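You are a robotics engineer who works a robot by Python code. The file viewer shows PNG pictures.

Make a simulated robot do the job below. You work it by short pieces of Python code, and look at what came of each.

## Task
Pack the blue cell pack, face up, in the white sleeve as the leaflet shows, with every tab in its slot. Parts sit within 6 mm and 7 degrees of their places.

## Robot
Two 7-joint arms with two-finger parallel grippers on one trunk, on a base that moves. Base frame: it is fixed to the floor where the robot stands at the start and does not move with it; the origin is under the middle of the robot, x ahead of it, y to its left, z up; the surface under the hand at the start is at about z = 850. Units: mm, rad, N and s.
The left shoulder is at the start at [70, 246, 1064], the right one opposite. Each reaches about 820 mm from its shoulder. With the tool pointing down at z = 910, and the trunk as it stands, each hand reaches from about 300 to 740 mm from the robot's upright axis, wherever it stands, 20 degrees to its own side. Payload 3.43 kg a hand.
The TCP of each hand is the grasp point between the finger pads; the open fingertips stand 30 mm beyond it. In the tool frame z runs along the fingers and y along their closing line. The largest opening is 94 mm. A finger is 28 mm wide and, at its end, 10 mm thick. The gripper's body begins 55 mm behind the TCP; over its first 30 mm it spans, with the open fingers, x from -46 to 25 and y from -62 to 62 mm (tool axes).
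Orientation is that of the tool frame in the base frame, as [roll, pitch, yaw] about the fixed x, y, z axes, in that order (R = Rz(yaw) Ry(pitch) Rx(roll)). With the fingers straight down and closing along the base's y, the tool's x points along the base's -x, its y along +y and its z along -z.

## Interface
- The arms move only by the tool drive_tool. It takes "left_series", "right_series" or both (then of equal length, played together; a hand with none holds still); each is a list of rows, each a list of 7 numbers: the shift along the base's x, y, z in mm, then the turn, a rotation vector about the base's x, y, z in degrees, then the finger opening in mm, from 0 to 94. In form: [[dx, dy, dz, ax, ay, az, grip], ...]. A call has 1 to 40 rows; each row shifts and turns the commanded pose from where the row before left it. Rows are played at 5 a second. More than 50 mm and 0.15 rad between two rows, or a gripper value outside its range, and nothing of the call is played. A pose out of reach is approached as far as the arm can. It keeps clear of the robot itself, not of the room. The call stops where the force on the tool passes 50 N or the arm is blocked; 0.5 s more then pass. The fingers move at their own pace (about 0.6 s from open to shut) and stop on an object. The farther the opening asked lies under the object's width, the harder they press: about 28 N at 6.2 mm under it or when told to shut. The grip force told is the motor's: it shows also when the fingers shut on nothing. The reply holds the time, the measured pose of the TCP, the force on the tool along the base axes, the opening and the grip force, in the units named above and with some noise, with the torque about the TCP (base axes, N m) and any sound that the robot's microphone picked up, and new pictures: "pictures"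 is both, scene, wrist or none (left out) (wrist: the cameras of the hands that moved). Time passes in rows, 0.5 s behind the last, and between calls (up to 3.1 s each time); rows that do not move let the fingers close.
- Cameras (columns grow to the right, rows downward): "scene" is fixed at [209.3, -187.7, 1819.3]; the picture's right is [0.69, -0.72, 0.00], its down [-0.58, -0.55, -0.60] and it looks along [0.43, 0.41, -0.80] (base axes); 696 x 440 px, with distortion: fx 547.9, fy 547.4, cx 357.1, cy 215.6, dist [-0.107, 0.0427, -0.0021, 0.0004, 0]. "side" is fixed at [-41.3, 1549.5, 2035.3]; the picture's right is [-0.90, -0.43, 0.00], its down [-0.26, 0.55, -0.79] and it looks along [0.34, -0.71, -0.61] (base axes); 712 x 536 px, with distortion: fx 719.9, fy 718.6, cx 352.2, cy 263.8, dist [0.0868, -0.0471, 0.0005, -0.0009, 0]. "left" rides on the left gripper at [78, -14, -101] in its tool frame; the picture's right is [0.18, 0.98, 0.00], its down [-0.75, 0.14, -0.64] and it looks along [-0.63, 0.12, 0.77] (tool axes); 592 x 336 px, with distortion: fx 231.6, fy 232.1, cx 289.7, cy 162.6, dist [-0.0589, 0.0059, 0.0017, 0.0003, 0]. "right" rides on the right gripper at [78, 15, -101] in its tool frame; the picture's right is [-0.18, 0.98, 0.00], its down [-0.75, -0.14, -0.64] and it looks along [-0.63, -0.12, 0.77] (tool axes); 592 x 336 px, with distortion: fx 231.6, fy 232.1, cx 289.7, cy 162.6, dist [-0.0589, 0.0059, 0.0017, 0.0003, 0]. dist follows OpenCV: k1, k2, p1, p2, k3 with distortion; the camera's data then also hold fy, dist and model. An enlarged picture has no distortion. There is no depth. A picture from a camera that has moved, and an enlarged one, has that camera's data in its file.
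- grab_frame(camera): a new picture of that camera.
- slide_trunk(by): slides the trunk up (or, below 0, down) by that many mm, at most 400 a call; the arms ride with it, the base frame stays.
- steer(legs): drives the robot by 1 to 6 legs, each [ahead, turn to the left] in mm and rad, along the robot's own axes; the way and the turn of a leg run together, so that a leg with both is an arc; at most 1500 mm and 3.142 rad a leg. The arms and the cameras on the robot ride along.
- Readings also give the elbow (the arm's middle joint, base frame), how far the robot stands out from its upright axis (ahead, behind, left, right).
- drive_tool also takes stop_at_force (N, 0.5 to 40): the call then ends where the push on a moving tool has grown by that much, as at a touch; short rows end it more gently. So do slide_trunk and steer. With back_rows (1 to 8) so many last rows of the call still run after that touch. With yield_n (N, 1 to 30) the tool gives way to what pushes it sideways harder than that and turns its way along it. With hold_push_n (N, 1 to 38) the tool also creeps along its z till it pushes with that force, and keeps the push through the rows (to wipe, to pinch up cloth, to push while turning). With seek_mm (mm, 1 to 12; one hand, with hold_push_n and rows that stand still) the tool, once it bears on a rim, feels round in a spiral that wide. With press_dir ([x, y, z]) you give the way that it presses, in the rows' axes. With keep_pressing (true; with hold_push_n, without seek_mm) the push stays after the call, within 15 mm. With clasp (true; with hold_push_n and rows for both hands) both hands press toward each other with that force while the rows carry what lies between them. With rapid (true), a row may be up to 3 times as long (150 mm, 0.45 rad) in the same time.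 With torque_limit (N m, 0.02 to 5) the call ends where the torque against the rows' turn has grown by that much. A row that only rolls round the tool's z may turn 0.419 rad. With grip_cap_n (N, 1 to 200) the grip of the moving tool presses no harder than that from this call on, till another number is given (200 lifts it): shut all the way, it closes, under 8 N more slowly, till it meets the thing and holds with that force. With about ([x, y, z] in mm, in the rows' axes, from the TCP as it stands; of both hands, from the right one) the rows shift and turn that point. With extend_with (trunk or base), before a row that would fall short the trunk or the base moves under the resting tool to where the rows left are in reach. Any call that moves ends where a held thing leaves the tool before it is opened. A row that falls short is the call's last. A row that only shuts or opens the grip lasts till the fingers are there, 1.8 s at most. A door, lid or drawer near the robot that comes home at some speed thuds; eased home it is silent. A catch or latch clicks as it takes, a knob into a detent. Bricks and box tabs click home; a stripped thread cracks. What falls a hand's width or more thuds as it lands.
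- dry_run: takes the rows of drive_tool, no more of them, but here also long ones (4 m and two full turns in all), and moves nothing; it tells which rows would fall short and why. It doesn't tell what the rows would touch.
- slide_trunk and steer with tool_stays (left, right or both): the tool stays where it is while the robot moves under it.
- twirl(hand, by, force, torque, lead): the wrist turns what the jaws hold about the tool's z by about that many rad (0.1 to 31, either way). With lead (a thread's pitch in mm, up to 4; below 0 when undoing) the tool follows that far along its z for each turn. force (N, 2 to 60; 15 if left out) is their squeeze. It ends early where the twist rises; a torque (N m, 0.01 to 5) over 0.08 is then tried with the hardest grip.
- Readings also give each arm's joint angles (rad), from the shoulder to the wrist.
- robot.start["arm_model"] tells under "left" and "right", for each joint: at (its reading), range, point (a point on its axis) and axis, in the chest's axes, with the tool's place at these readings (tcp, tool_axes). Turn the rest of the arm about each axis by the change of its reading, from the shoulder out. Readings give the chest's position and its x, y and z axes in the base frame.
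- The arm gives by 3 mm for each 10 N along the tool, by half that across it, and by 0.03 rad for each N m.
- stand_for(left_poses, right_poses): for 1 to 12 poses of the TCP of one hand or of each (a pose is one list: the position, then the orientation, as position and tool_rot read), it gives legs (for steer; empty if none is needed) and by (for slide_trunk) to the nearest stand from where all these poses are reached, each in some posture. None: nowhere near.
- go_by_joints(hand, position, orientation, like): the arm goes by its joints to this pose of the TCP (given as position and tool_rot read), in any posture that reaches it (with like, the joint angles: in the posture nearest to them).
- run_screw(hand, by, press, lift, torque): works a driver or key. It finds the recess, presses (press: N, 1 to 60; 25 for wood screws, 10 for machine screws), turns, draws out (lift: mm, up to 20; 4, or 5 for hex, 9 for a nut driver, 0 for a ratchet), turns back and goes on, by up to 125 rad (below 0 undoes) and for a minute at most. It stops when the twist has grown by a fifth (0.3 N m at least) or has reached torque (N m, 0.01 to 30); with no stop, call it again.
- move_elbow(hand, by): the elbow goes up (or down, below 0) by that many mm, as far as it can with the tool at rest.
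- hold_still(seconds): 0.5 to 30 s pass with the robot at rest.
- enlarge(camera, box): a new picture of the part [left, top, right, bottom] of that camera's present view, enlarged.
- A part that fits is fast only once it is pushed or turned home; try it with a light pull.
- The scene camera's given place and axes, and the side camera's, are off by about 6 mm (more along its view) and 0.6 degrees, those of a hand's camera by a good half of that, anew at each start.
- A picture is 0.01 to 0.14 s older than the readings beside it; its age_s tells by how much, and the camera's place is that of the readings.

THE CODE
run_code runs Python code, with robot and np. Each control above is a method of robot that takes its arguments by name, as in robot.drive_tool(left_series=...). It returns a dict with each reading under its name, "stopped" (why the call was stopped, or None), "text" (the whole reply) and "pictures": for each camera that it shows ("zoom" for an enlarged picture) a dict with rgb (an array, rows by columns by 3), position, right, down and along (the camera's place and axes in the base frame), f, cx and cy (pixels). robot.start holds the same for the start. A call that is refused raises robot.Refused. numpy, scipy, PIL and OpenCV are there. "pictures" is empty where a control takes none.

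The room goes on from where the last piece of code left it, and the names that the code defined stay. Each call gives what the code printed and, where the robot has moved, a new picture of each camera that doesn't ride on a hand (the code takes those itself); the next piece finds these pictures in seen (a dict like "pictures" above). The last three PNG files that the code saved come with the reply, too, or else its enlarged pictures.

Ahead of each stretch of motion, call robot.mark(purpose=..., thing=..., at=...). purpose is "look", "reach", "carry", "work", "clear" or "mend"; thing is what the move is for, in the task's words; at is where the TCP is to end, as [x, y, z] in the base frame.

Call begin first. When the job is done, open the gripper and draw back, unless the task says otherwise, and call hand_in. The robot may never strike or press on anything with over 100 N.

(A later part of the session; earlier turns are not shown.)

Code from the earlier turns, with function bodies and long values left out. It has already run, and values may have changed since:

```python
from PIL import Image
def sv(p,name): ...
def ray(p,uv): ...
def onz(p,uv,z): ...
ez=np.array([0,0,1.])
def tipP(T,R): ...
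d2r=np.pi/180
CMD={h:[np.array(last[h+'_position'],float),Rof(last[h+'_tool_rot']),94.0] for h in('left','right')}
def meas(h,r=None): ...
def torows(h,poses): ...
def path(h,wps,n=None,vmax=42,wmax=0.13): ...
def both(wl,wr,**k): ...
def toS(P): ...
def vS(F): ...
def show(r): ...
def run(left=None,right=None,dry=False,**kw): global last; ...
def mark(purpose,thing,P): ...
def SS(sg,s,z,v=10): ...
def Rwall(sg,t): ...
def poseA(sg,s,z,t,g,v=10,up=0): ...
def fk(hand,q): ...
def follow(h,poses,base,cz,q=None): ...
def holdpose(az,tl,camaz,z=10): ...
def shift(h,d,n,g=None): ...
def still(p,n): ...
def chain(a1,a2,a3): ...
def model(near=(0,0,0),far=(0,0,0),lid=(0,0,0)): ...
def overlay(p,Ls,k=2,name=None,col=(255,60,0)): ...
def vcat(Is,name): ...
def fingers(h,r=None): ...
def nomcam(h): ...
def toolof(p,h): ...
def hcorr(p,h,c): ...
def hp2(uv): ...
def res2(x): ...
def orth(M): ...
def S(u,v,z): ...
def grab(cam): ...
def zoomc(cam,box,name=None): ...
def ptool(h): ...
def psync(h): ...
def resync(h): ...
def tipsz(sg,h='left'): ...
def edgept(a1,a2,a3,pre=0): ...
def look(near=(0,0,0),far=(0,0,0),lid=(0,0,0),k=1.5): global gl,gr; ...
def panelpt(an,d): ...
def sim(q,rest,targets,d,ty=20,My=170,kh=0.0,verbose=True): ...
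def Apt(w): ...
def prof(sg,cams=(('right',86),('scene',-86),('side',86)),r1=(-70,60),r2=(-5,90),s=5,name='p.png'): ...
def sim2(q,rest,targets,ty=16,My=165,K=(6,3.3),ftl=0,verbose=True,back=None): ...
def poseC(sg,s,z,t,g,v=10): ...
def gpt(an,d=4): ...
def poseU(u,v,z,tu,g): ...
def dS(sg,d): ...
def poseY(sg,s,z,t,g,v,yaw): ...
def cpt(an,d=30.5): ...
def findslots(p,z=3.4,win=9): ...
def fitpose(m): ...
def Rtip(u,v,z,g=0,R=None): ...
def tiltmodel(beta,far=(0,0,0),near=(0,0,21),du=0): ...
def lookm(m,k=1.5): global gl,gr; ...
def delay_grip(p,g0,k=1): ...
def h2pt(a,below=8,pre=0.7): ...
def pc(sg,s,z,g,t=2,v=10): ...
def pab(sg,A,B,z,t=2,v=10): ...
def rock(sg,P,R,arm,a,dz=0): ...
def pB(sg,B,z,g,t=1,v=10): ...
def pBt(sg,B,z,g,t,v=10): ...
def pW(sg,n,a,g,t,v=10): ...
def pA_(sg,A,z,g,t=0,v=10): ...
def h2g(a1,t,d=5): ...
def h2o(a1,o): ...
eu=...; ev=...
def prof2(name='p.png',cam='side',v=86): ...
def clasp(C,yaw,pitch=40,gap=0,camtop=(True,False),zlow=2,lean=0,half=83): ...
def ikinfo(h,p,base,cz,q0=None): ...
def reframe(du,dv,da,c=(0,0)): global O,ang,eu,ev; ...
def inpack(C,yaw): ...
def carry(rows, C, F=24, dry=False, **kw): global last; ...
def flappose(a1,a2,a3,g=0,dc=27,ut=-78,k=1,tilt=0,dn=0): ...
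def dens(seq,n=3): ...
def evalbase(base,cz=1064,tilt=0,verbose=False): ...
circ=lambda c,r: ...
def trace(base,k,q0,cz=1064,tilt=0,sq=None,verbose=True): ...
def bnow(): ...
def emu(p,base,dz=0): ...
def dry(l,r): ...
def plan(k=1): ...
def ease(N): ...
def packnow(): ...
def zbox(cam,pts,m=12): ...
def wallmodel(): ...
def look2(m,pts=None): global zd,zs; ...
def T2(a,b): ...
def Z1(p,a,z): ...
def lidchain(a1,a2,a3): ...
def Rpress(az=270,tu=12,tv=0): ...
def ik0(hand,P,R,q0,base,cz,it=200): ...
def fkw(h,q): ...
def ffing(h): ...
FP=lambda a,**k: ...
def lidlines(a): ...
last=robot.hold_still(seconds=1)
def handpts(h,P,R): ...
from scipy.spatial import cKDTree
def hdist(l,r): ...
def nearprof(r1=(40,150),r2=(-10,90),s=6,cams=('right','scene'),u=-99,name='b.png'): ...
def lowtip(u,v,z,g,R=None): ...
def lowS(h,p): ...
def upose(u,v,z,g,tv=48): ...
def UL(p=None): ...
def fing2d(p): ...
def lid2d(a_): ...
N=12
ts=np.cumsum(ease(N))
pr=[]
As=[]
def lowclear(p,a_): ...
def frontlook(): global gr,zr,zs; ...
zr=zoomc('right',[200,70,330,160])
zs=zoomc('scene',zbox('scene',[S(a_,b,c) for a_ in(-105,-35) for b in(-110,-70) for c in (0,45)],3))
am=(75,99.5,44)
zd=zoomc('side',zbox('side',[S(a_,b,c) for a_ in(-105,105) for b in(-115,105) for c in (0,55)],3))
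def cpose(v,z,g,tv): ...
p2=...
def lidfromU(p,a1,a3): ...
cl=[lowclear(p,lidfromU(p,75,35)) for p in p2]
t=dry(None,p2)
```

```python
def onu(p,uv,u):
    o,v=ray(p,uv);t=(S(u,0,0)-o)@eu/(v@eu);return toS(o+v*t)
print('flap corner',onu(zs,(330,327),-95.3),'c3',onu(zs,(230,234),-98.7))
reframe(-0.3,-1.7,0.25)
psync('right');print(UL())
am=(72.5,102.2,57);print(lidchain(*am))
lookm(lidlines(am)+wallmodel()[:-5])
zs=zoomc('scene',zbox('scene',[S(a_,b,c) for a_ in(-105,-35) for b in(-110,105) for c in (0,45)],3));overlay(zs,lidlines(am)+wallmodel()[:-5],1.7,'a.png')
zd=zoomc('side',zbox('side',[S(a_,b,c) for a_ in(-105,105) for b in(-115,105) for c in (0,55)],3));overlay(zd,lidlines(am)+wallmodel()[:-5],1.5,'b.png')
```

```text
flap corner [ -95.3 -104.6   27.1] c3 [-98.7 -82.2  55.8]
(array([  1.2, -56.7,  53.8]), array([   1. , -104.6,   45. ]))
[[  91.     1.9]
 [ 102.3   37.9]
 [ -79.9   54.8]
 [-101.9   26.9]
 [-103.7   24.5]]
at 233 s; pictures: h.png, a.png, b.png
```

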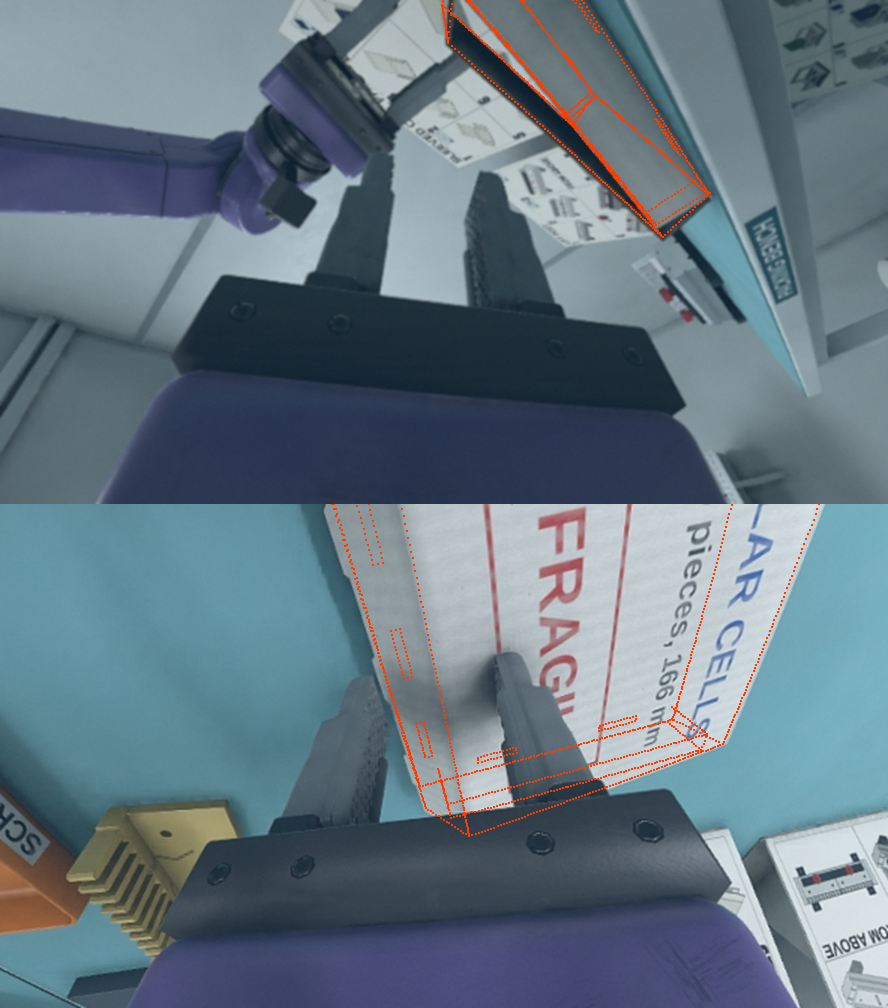

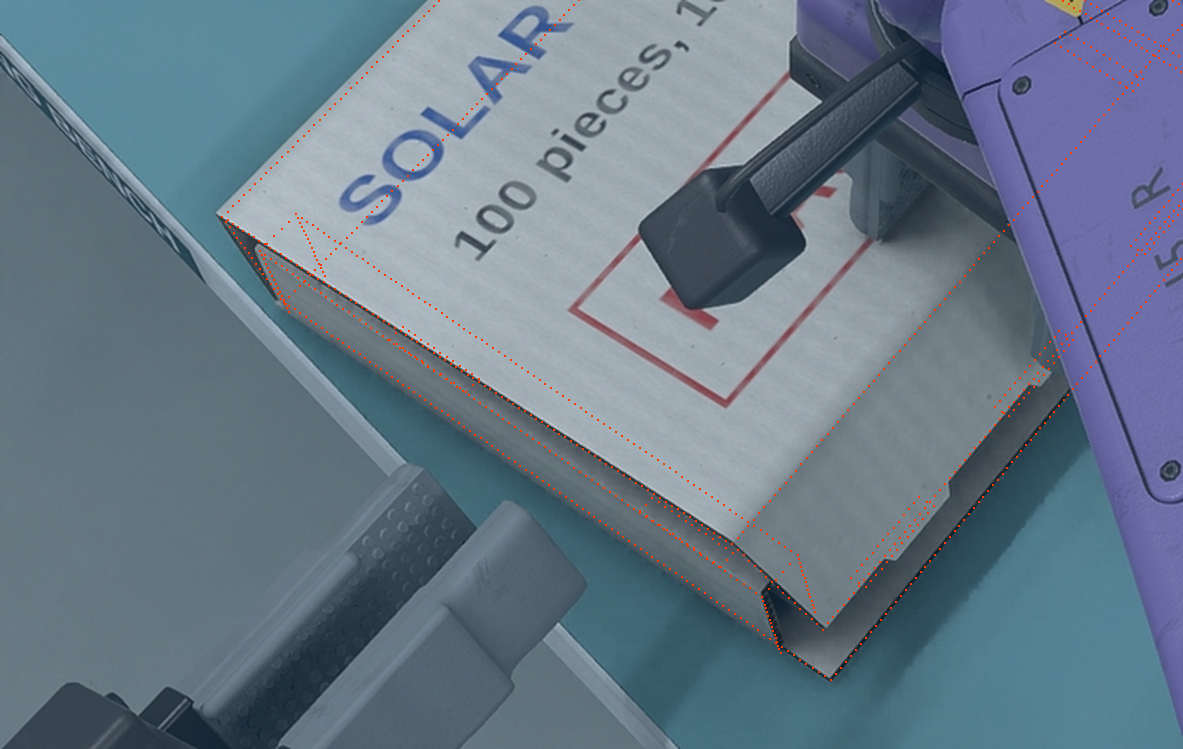

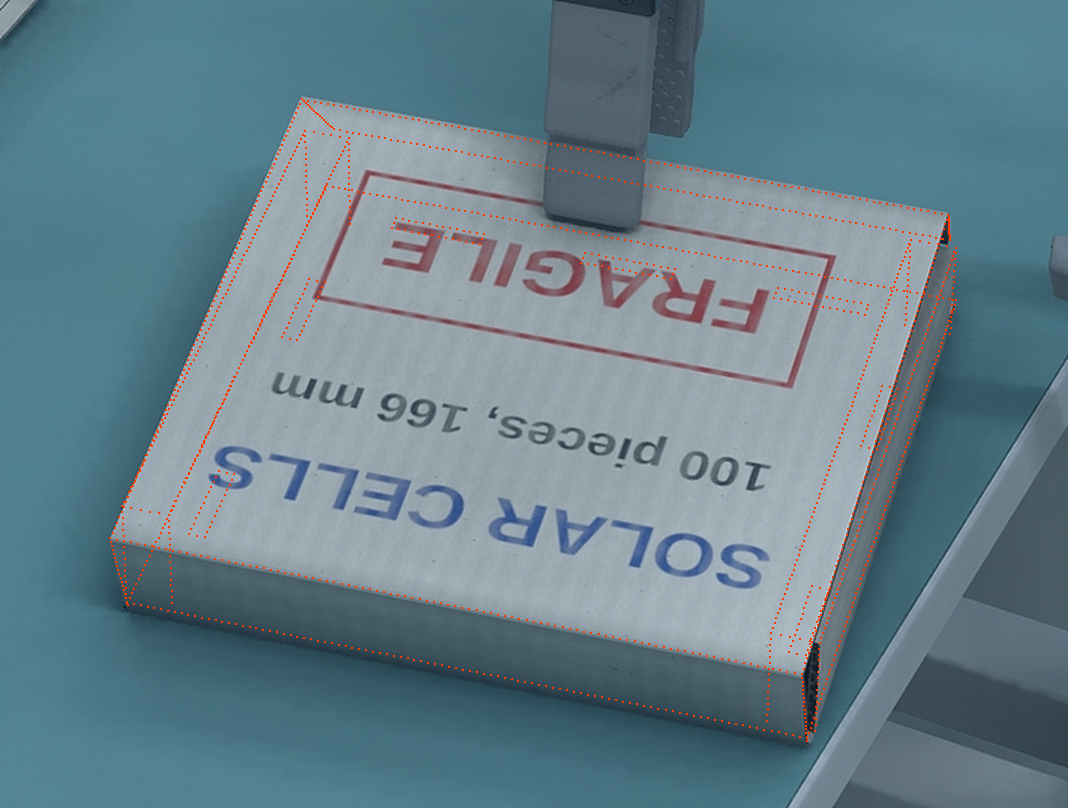

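```python
def lever(c3z,th,c3v=None,dl=26,du=23.3):
    t=th*d2r
    if c3v is None: c3v=-87.5+(c3z-36.5)/np.tan(t)-1.5/np.sin(t)
    c=np.array([c3v,c3z]);L=c-dl*np.array([np.cos(t),np.sin(t)])+1.5*np.array([-np.sin(t),np.cos(t)])
    U=c+[du,1.5-du*(c3z-39)/183];return U,L
def ULpose(U,L,g=None):
    y=np.array(U)-L;gg=np.linalg.norm(y);m=(np.array(U)+L)/2
    return cpose(m[0],m[1],gg if g is None else g,np.degrees(np.arctan2(y[1],y[0])))
p3=[upose(1,-56.7,53.2,49,12.5),upose(1,-56.7,52,49,16.5),upose(1,-56.7,50.3,49,21)]
p3+=[ULpose(*lever(z,th,v),g) for z,th,v,g in((48,52,-80.3,45),(46.3,54,None,45),(45,57,None,45),(43.8,61.5,None,42),(43,66,None,42),(42.3,71,None,42),(42,75,None,39),(41.8,77,None,39))]
for p in p3: print(np.round(UL(p),1)[:,1:].tolist())
print([lowclear(p,lidfromU(p,72.5,57)) for p in p3[:4]])
t=dry(None,p3);print(t)
if 'every' in t:
    mark('mend','white sleeve front flap',p3[-1][0]);run(None,p3+still(p3[-1],3),stop_at_force=28)
    print(UL(),last['right_joint angles']);frontlook()
```

```text
[[-56.7, 53.2], [-104.5, 42.6]]
[[-56.7, 52.0], [-103.7, 38.1]]
[[-56.7, 50.3], [-102.4, 32.7]]
[[-57.1, 48.3], [-97.4, 28.5]]
[[-58.9, 46.9], [-98.8, 26.1]]
[[-60.2, 45.9], [-99.5, 23.9]]
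[[-62.6, 44.3], [-98.3, 22.1]]
[[-63.2, 43.8], [-97.9, 20.1]]
[[-63.7, 43.5], [-97.1, 18.1]]
[[-64.9, 42.6], [-95.1, 17.8]]
[[-65.0, 42.5], [-94.6, 17.2]]
[np.float64(11.0), np.float64(8.5), np.float64(5.7), np.float64(0.6)]
every row is in reach
t 236.1 stopped: None
  left tcp [327.4 268.2 947.9] tipS [-138.7  -50.1   97.6] err [ 0.2 -0.4 -0.4] F [0.  0.3 0.2] M [0.01, -0.03, -0.01] w 35.6 g 0.0
  right tcp [501.9 242.7 907. ] tipS [  0.  -81.6  34.6] err [-1.2 -2.6  4. ] F [ 1.2 -4.1  9. ] M [0.04, -0.09, 0.03] w 39.9 g 2.2
   left_mean force : [-0.18, -0.05, 0.1]
   right_mean force : [1.22, -3.43, 9.06]
   right joints allow a turn about the tool's z of : [5.934, -0.349]
(array([  0. , -67.1,  47.7]), array([ -0.1, -96.4,  20.5])) [1.679, 0.775, 1.358, 1.367, 1.918, 1.012, -2.648]
at 236 s; pictures: scene, side, a.png, h.png, b.png
```

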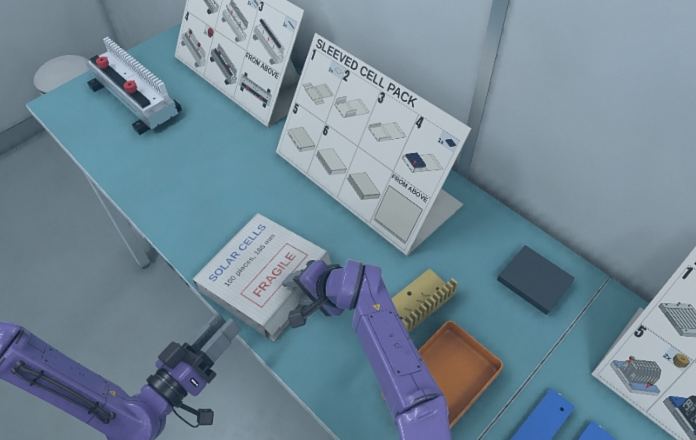

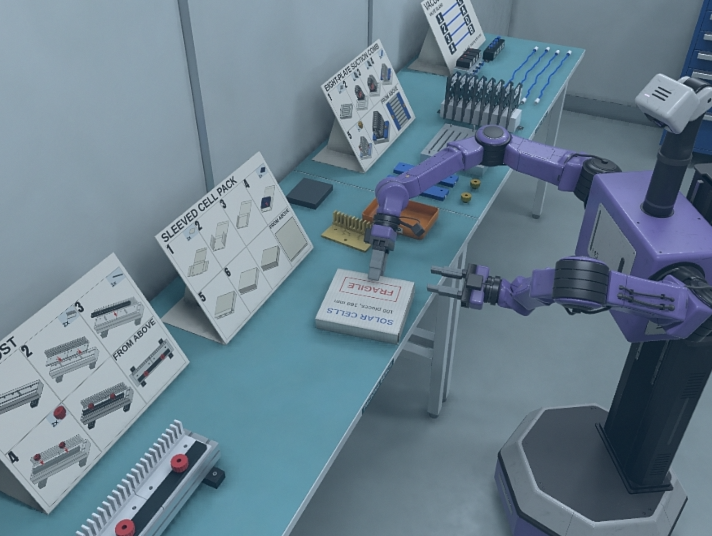

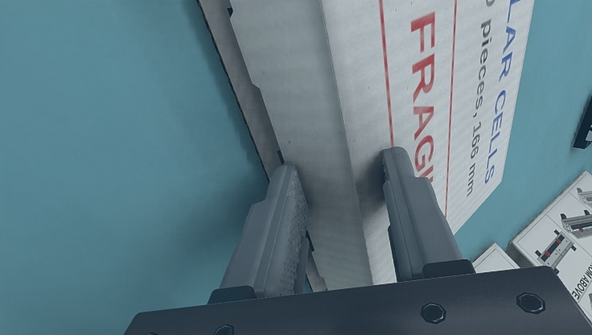

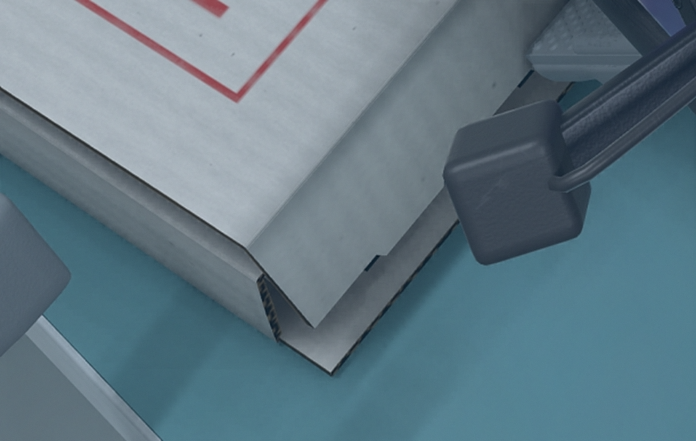

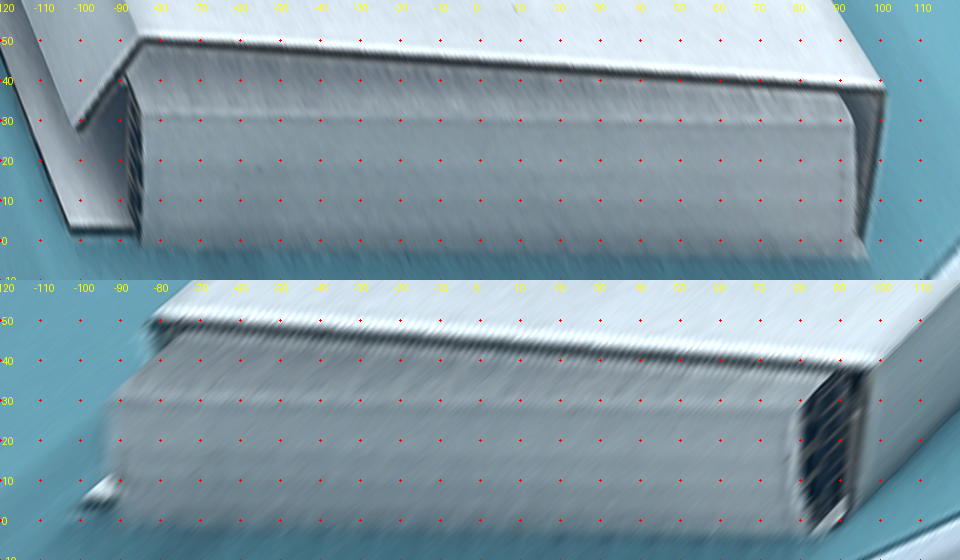

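```python
p4=[upose(1,-65.4,41.7,39,40.5),upose(1,-66.9,39.8,36,40.5),upose(1,-66.8,39.1,36,42),upose(1,-66.4,38.8,36,44),upose(1,-66,38.8,36,46),upose(1,-65.6,38.8,36,47.5)]
mark('work','white sleeve front flap tabs',p4[-1][0]);run(None,p4+still(p4[-1],3),stop_at_force=18)
print(UL(),last.get('heard'));frontlook()
```

```text
t 238.1 stopped: None
  left tcp [327.5 268.4 948. ] tipS [-138.6  -50.    97.7] err [ 0.3 -0.2 -0.3] F [-0.3  0.1 -0.9] M [-0.02, 0.02, 0.01] w 35.6 g 0.1
  right tcp [502.2 241.9 898.3] tipS [  0.1 -79.8  28.6] err [-1.  -2.9  2.2] F [-0.6 -4.6  5.3] M [0.03, 0.05, 0.02] w 36.5 g 1.6
   left_mean force : [0.45, 0.22, 0.48]
   right_mean force : [-0.29, -4.73, 5.74]
   right joints allow a turn about the tool's z of : [6.109, -0.175]
(array([ -0.6, -69.5,  43.3]), array([ -0.6, -93. ,  15.4])) None
at 238 s; pictures: scene, side, a.png, h.png, b.png
```

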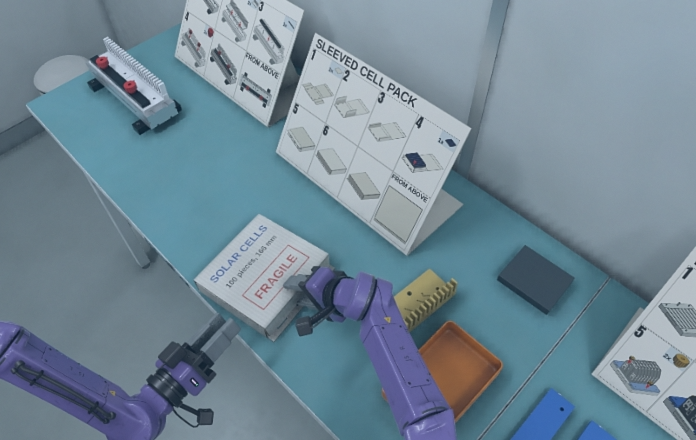

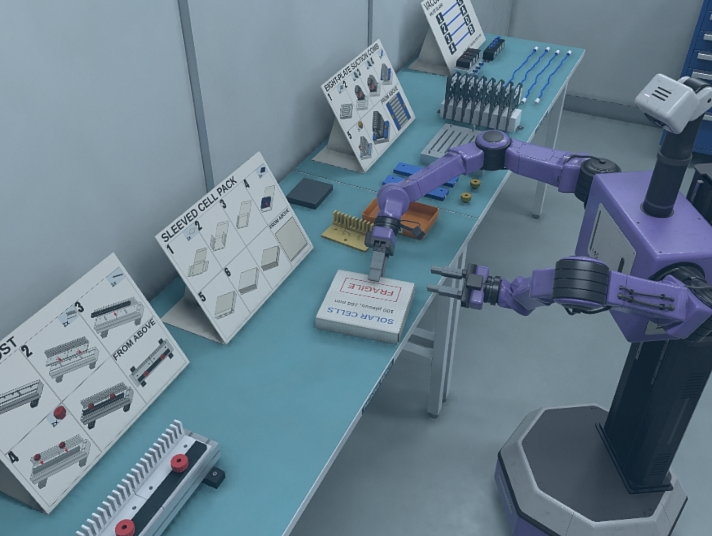

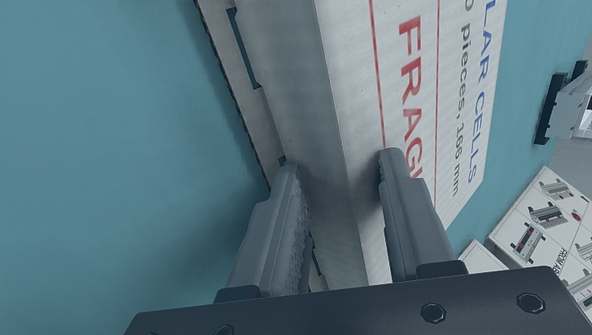

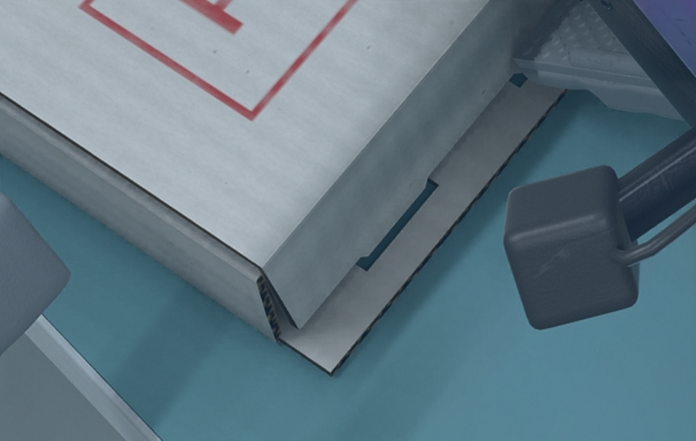

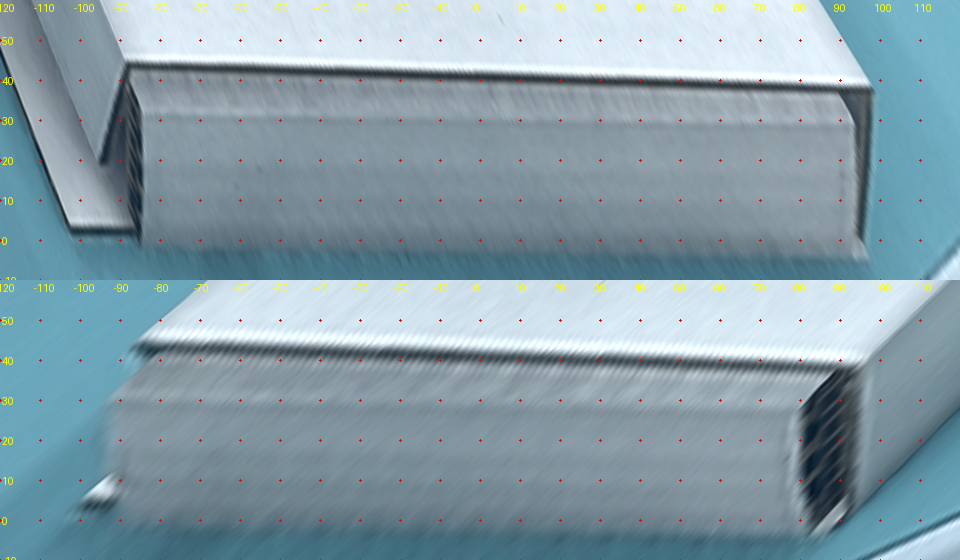

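```python
def tablook(u0=-60):
    global zs,zr
    pts=[S(u0+a_,b,c) for a_ in(-20,20) for b in(-103,-88) for c in(0,14)]
    zs=zoomc('scene',zbox('scene',pts,2));bx=zbox('right',pts,2);bx[1]=max(bx[1],0);zr=zoomc('right',bx)
    for p,n in((zs,'a.png'),(zr,'b.png')):
        I=Image.fromarray(np.clip(p['rgb']*1.5,0,255).astype(np.uint8));I.resize((1100,round(1100*I.height/I.width)),Image.LANCZOS).save(n)
    print(toS(zs['position']),toS(zr['position']))
tablook()
```

```text
[-354.9 -478.   965.4] [ -78.6 -172.1  124. ]
at 238 s; pictures: a.png, b.png
```

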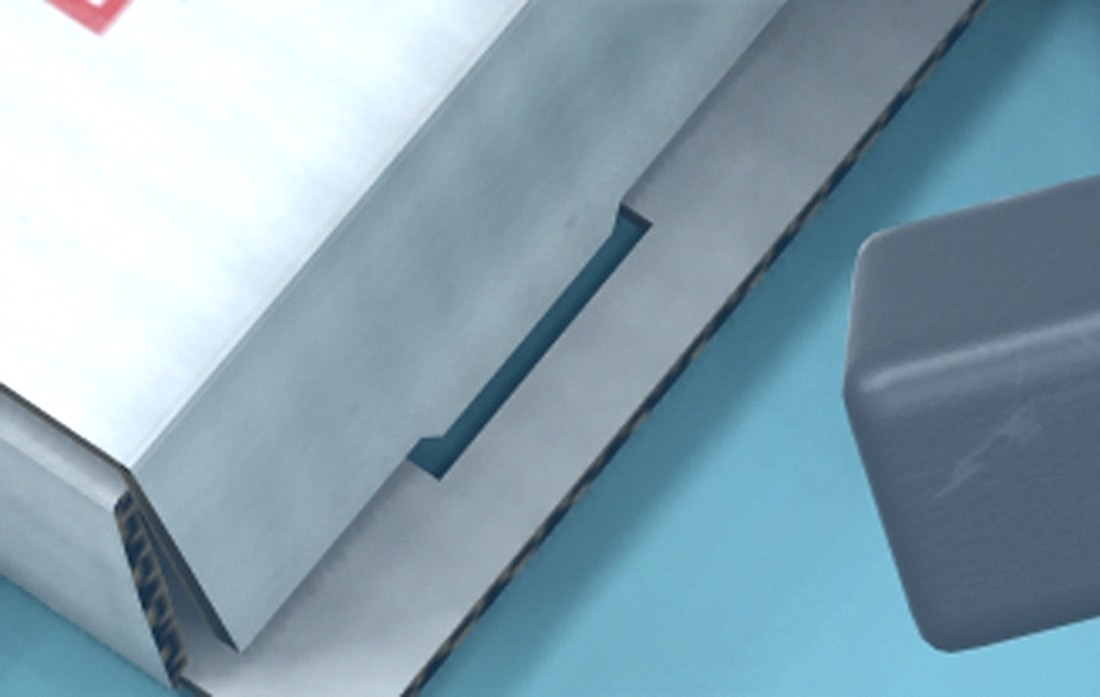

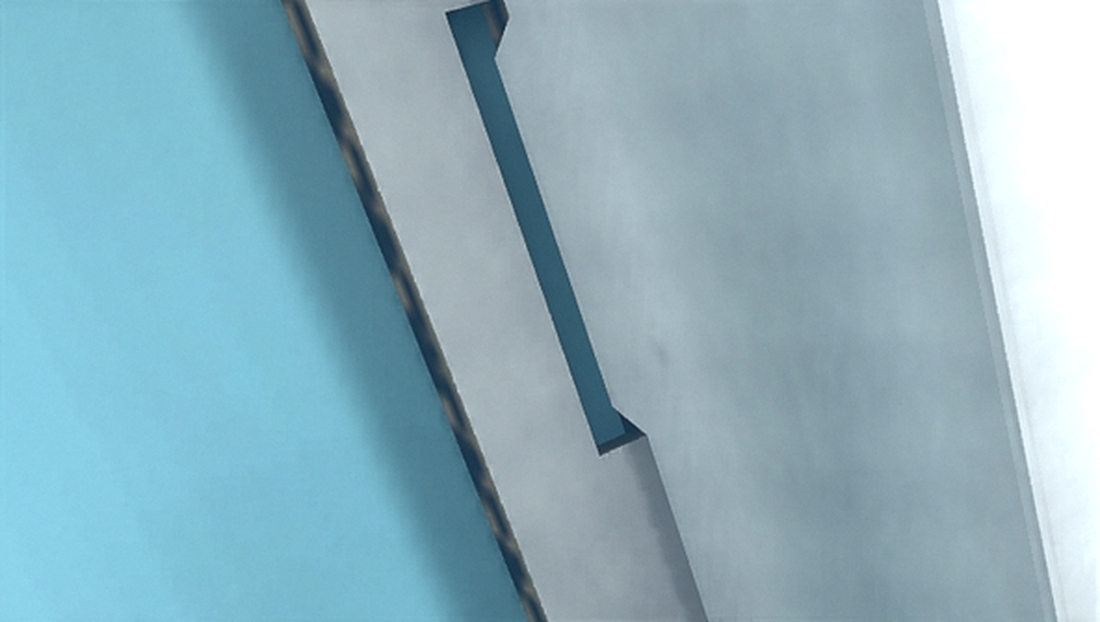

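```python
a1_=[Z1(zs,q,3.4) for q in((441,436),(615,228),(440,481),(653,224),(420,440),(621,203))]
b1_=[Z1(zr,q,3.4) for q in((495,60),(612,406),(445,12),(599,457),(509,17),(647,435))]
print(np.round(a1_,2).tolist(),np.round(b1_,2).tolist(),sep='\n')
ds=(a1_[0][1]+a1_[1][1]-a1_[2][1]-a1_[3][1])/2;dr=(b1_[0][1]+b1_[1][1]-b1_[2][1]-b1_[3][1])/2
ks=(478-91)/962;kr=(172-91)/120.6
h=(dr-ds)/(kr-ks);print('ds,dr',ds,dr,'height',h,'gap to outer edge',ds-ks*h)
print('slot inner edge',Z1(zr,(500,0),3.4),'flap corner',Z1(zs,(241,652),3.4))
```

```text
[[-70.63, -90.69, 3.4], [-47.9, -90.63, 3.4], [-73.78, -93.19, 3.4], [-45.82, -93.01, 3.4], [-71.89, -89.49, 3.4], [-45.84, -89.59, 3.4]]
[[-73.24, -93.96, 3.4], [-50.98, -93.86, 3.4], [-76.38, -96.49, 3.4], [-48.09, -96.46, 3.4], [-75.28, -91.79, 3.4], [-48.14, -91.62, 3.4]]
ds,dr 2.440476833471493 2.566618518710797 height 0.4683103611781637 gap to outer edge 2.252081708964269
slot inner edge [-76.3 -92.1   3.4] flap corner [-94.6 -89.5   3.4]
at 238 s; pictures: none, as the robot has not moved
```

```python
p5=[upose(1,-65.8,38.8,36,46.2),upose(1,-66.1,38.5,36,45),upose(1,-66.2,37.5,36,44.5),upose(1,-66.2,36,36,44.5),upose(1,-66.2,34.5,36,44.5),upose(1,-66.2,33,36,44.5),upose(1,-66.2,32,36,44.5)]
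mark('work','white sleeve front flap tabs',p5[-1][0]);run(None,p5+still(p5[-1],3),stop_at_force=18)
print(UL(),last.get('heard'));tablook();nearprof((-120,120),(-10,60),4,('scene','side'),name='h.png')
```

```text
t 240.3 stopped: None
  left tcp [327.1 268.1 948. ] tipS [-139.   -50.3   97.8] err [-0.1 -0.4 -0.3] F [ 0.4  0.2 -0.2] M [0.05, -0.03, 0.0] w 35.6 g 0.2
  right tcp [502.4 242.8 896.8] tipS [  0.6 -79.8  26.2] err [-0.7 -1.8  5.7] F [ 0.  -3.2 10.4] M [0.24, 0.06, 0.03] w 36.7 g 2.6
   left_mean force : [0.73, 0.2, 0.0]
   right_mean force : [0.81, -4.2, 10.37]
   right joints allow a turn about the tool's z of : [6.109, -0.349]
   heard : click, click, click
(array([  0.2, -66.8,  39.7]), array([  0.2, -91.6,  12.7])) click, click, click
[-354.9 -478.   965.4] [ -78.3 -165.7  124.5]
at 240 s; pictures: scene, side, a.png, b.png, h.png
```

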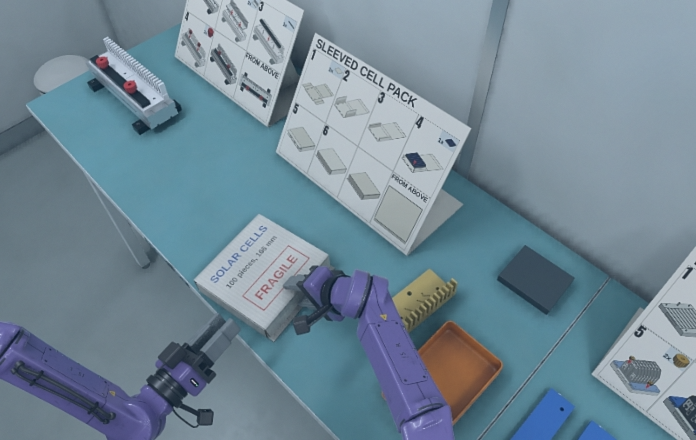

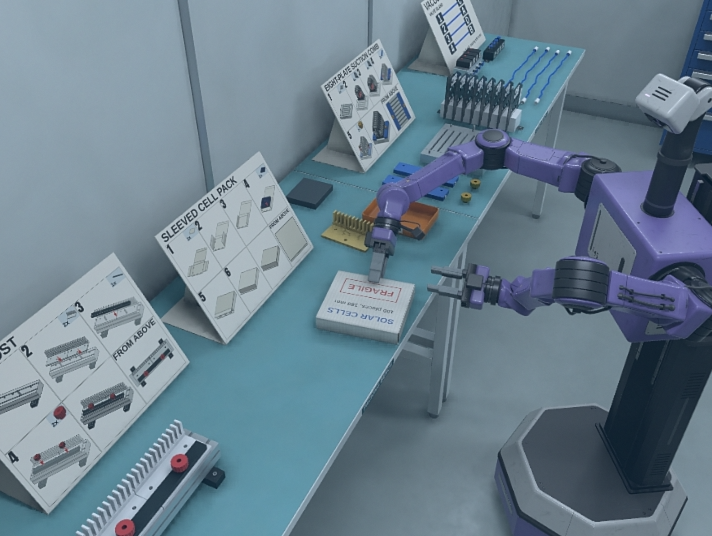

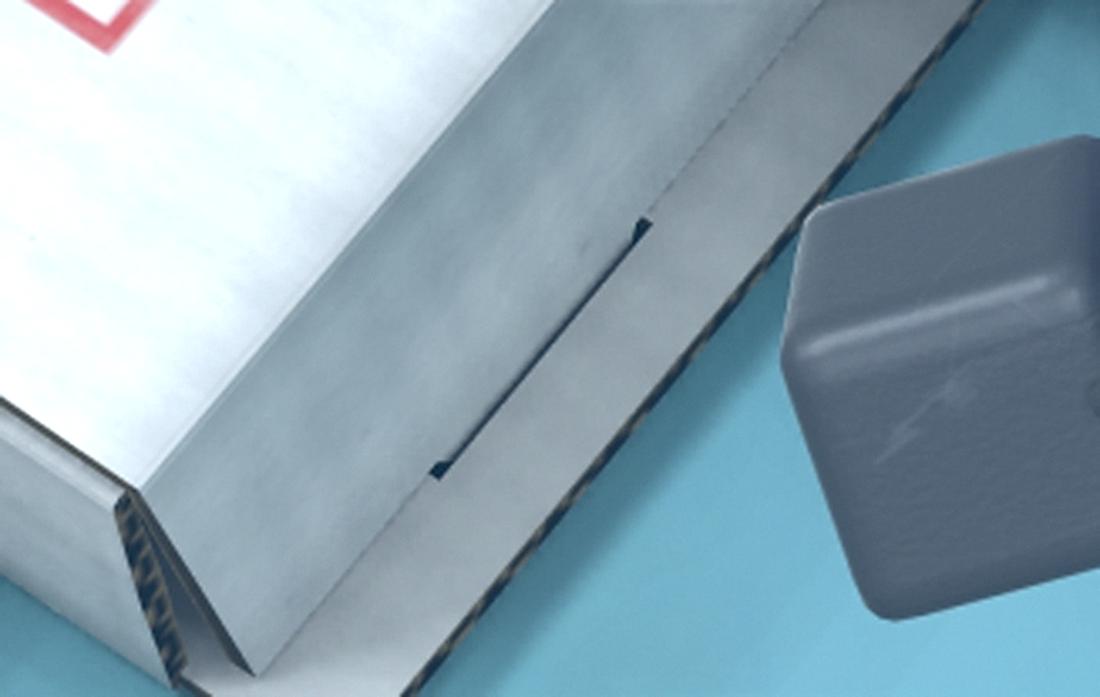

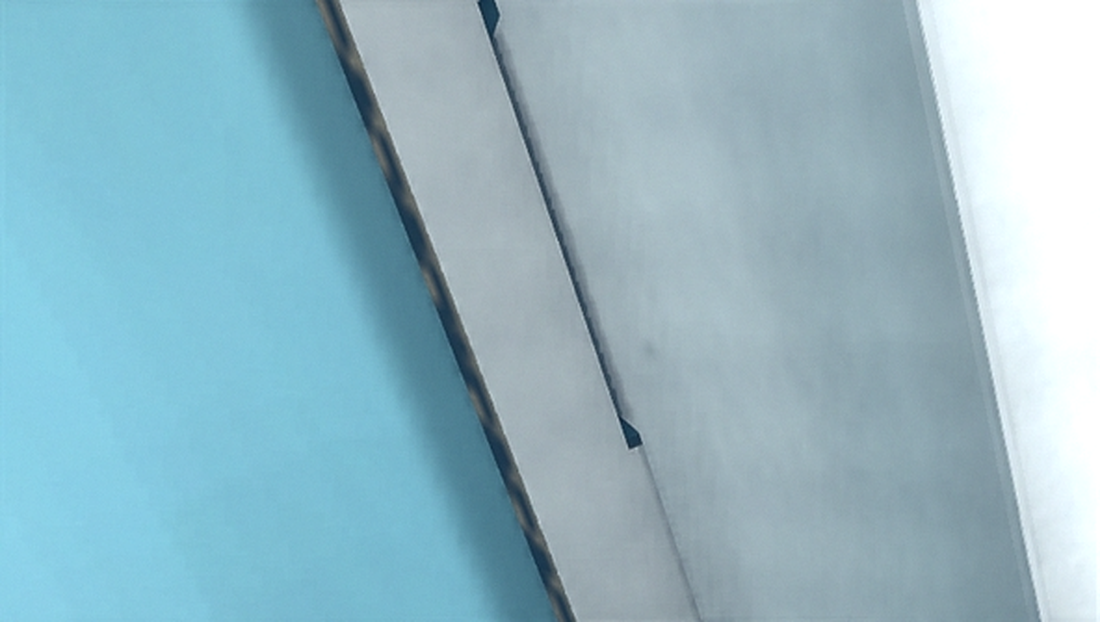

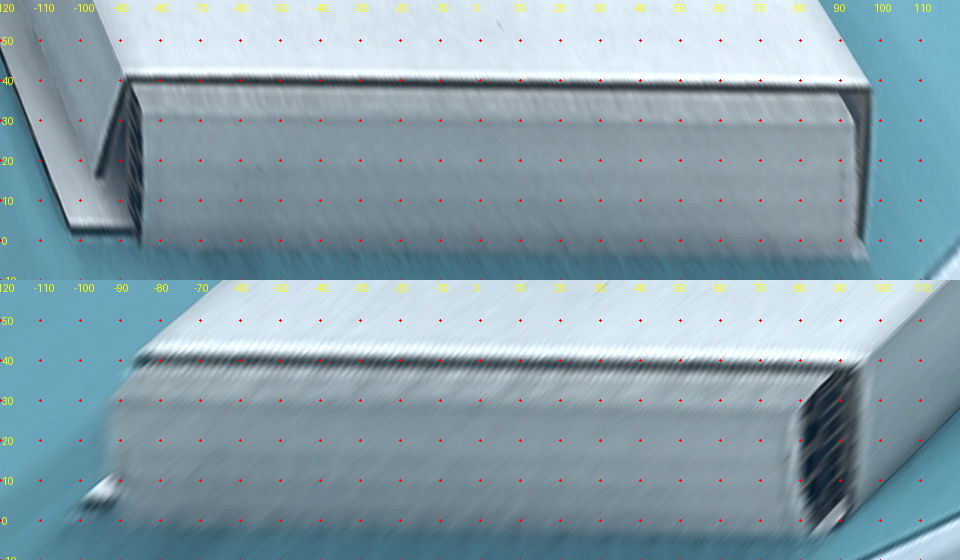

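```python
p6=[upose(1,v,z,36,44.5) for v,z in((-67.7,31.5),(-69.7,31),(-71.7,31),(-73.2,31),(-73.2,33),(-72.5,37),(-72,42),(-73,49))]
sav=list(CMD['right']);CMD['right']=list(p6[-1])
endR=upose(10,-135,165,80,28)
p7=path('right',[upose(3,-88,80,46,40),endR],n=9);CMD['right']=sav
P,R,g=CMD['left'];endL=(P-eu*25+ev*90+ez*75,R,80)
l7=still(CMD['left'],len(p6))+path('left',[endL],n=9)
t=dry(l7,p6+p7);print(t,min(hdist(a_,b) for a_,b in zip(l7,p6+p7)))
if 'every' in t:
    mark('work','white sleeve lid',p6[3][0]);run(None,p6[:4])
    mark('clear','white sleeve',endR[0]);run(l7[4:],p6[4:]+p7)
    print(last.get('heard'))
    lookm([]);look2([],[S(a_,b,c) for a_ in(-105,105) for b in(-110,100) for c in(0,45)])
```

```text
every row is in reach 88.0838294251167
t 241.7 stopped: None
  left tcp [324.5 266.4 949. ] tipS [-141.8  -51.6   98.8] err [-2.9 -1.7  0.7] F [-0.5  0.1 -0.4] M [0.0, 0.0, 0.01] w 35.6 g 0.1
  right tcp [501.7 238.5 895.5] tipS [ -0.8 -83.8  25. ] err [-2.   1.   5.4] F [ 0.7  3.1 11.1] M [0.43, 0.04, -0.01] w 37.9 g 5.0
   right joints allow a turn about the tool's z of : [6.109, -0.349]
t 245.1 stopped: None
  left tcp [ 288.9  354.7 1019.8] tipS [-163.5   41.1  169.4] err [ 0.4  1.  -3.5] F [ 1.1  0.9 -0.3] M [0.02, -0.01, 0.01] w 80.8 g 0.1
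  right tcp [ 524.   162.2 1021.4] tipS [   9.3 -169.9  145.1] err [-0.6 -0.4 -1.6] F [0.  0.1 0.5] M [0.01, -0.01, 0.02] w 80.8 g 0.0
   left joints allow a turn about the tool's z of : [2.269, -5.236]
   right joints allow a turn about the tool's z of : [6.109, -0.175]
None
at 245 s; pictures: scene, side, h.png, a.png, b.png
```

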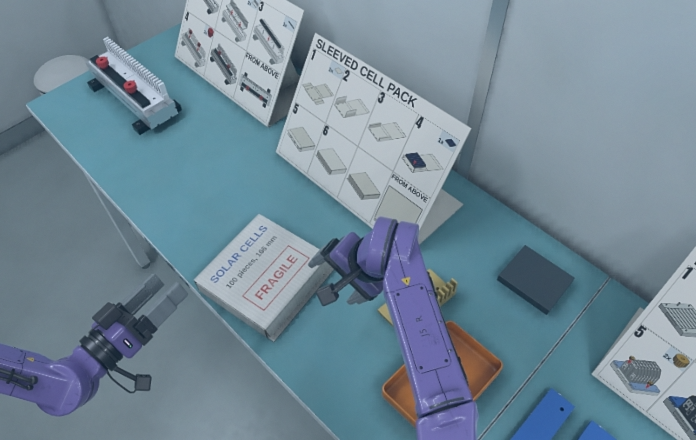

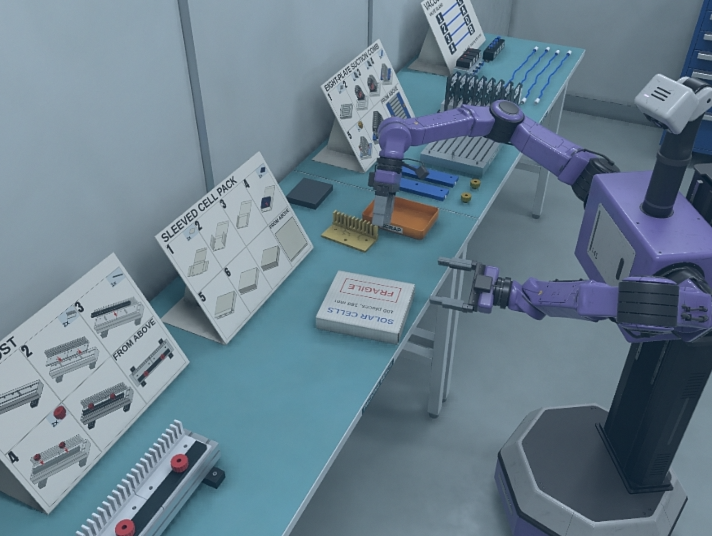

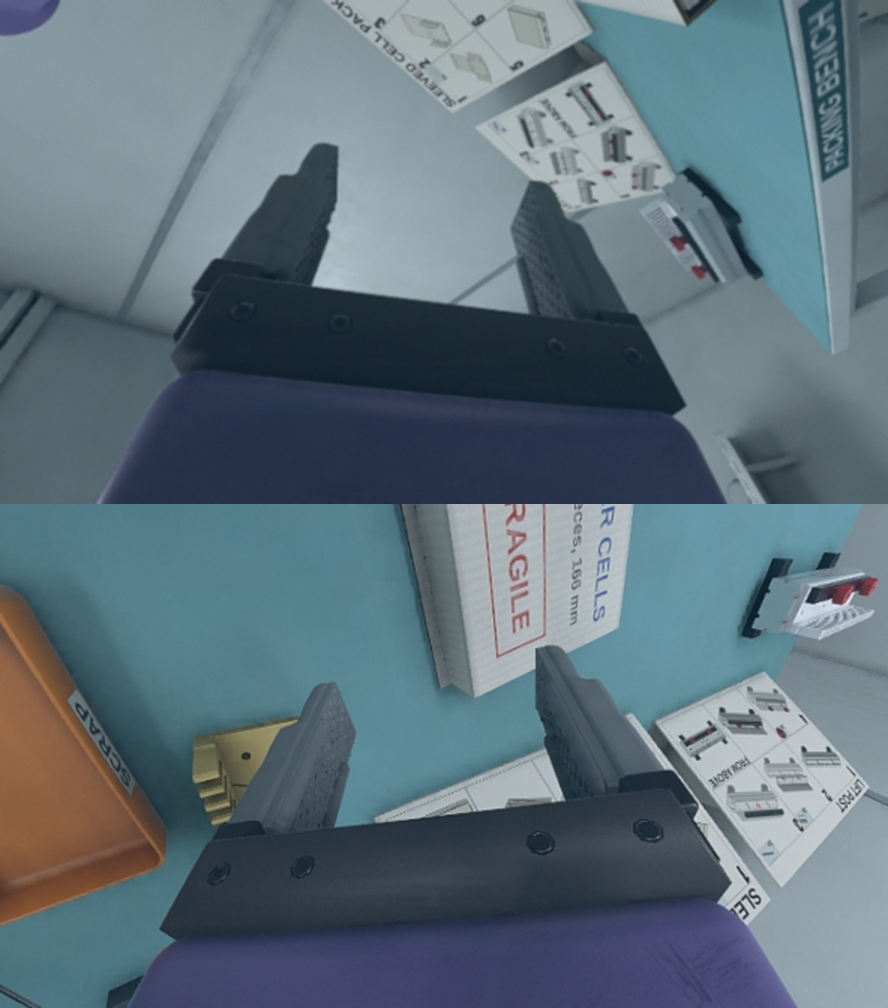

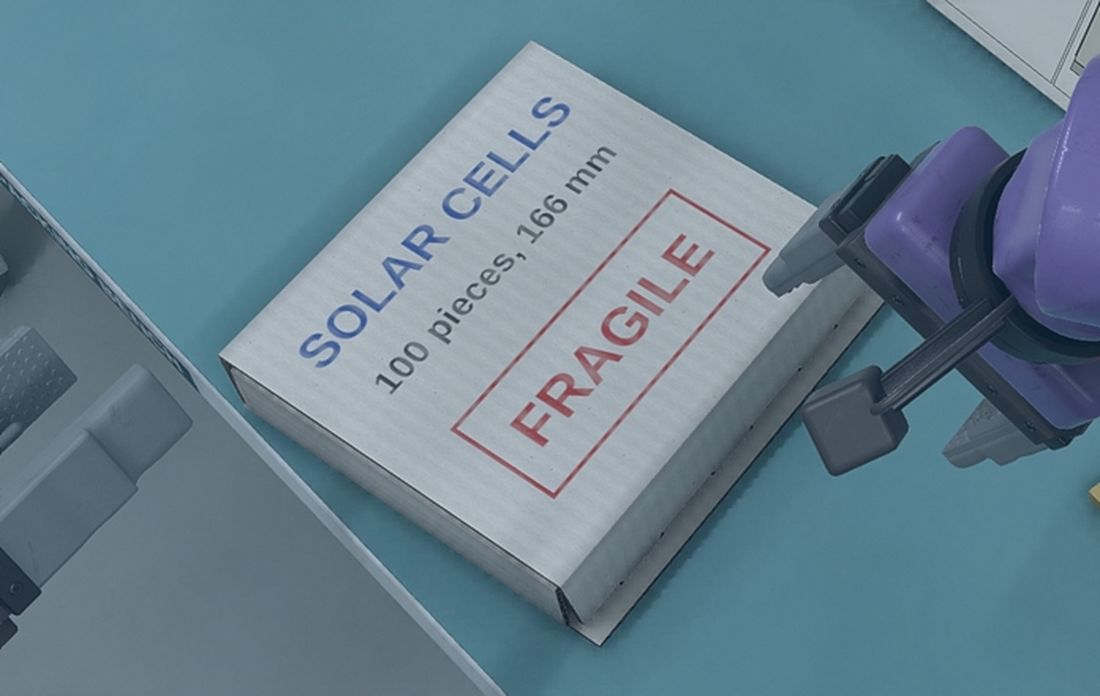

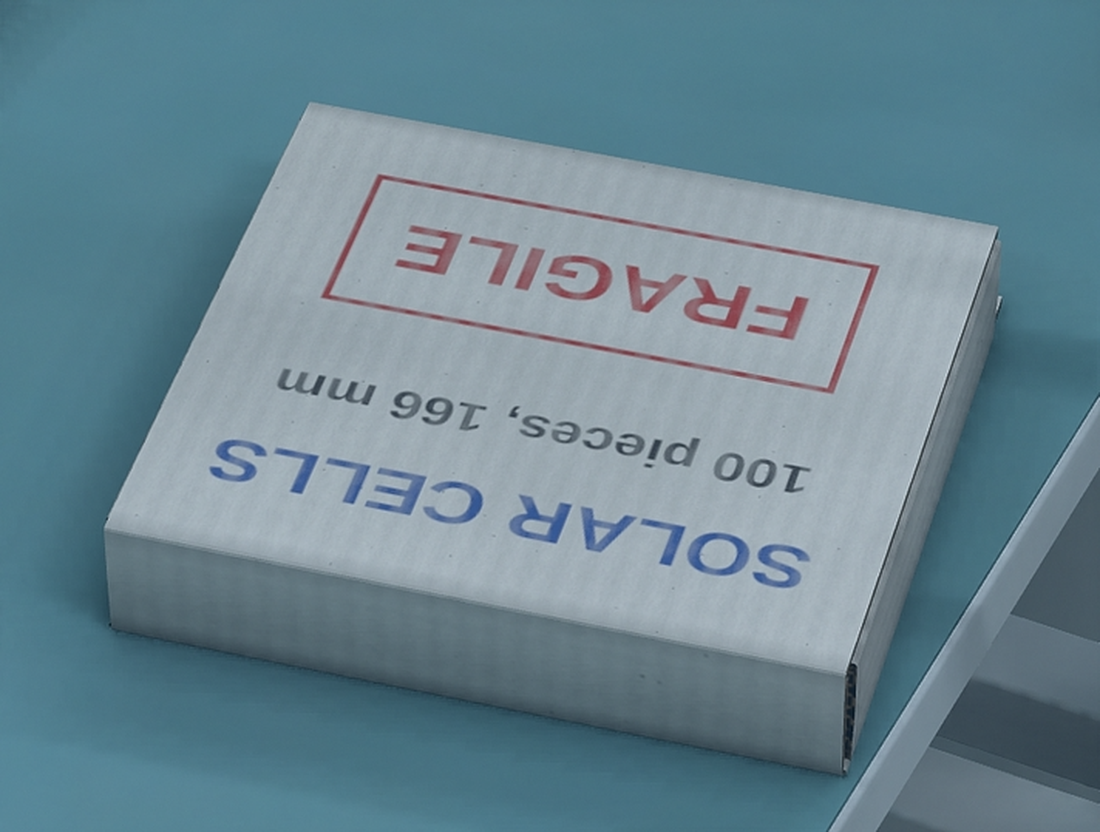

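```python
print('lid corners',T2((530,40),(104,528)),T2((218,355),(845,675)),T2((560,588),(998,226)),'back foot near',T2((241,402),(843,775)))
last=robot.hold_still(seconds=3);print(last.get('heard'))
zs=zoomc('scene',zbox('scene',[S(a_,b,c) for a_ in(-105,20) for b in(-106,-85) for c in (0,42)],2))
Image.fromarray(np.clip(zs['rgb']*1.4,0,255).astype(np.uint8)).resize((1100,696),Image.LANCZOS).save('a.png')
zr=zoomc('right',[220,0,380,135]);Image.fromarray(np.clip(zr['rgb']*1.4,0,255).astype(np.uint8)).resize((1100,623),Image.LANCZOS).save('b.png')
nearprof((-120,120),(-10,60),4,('scene','side'),name='h.png')
```

```text
lid corners (array([98.1, 96.7, 41.3]), [0.1, 0.1]) (array([-99.4,  96.4,  40.4]), [0.1, 0.1]) (array([-98.7, -88.6,  39.9]), [0.1, 0.1]) back foot near (array([-100. ,   94.7,    3.5]), [0.3, 0.3])
None
at 248 s; pictures: scene, side, a.png, b.png, h.png
```

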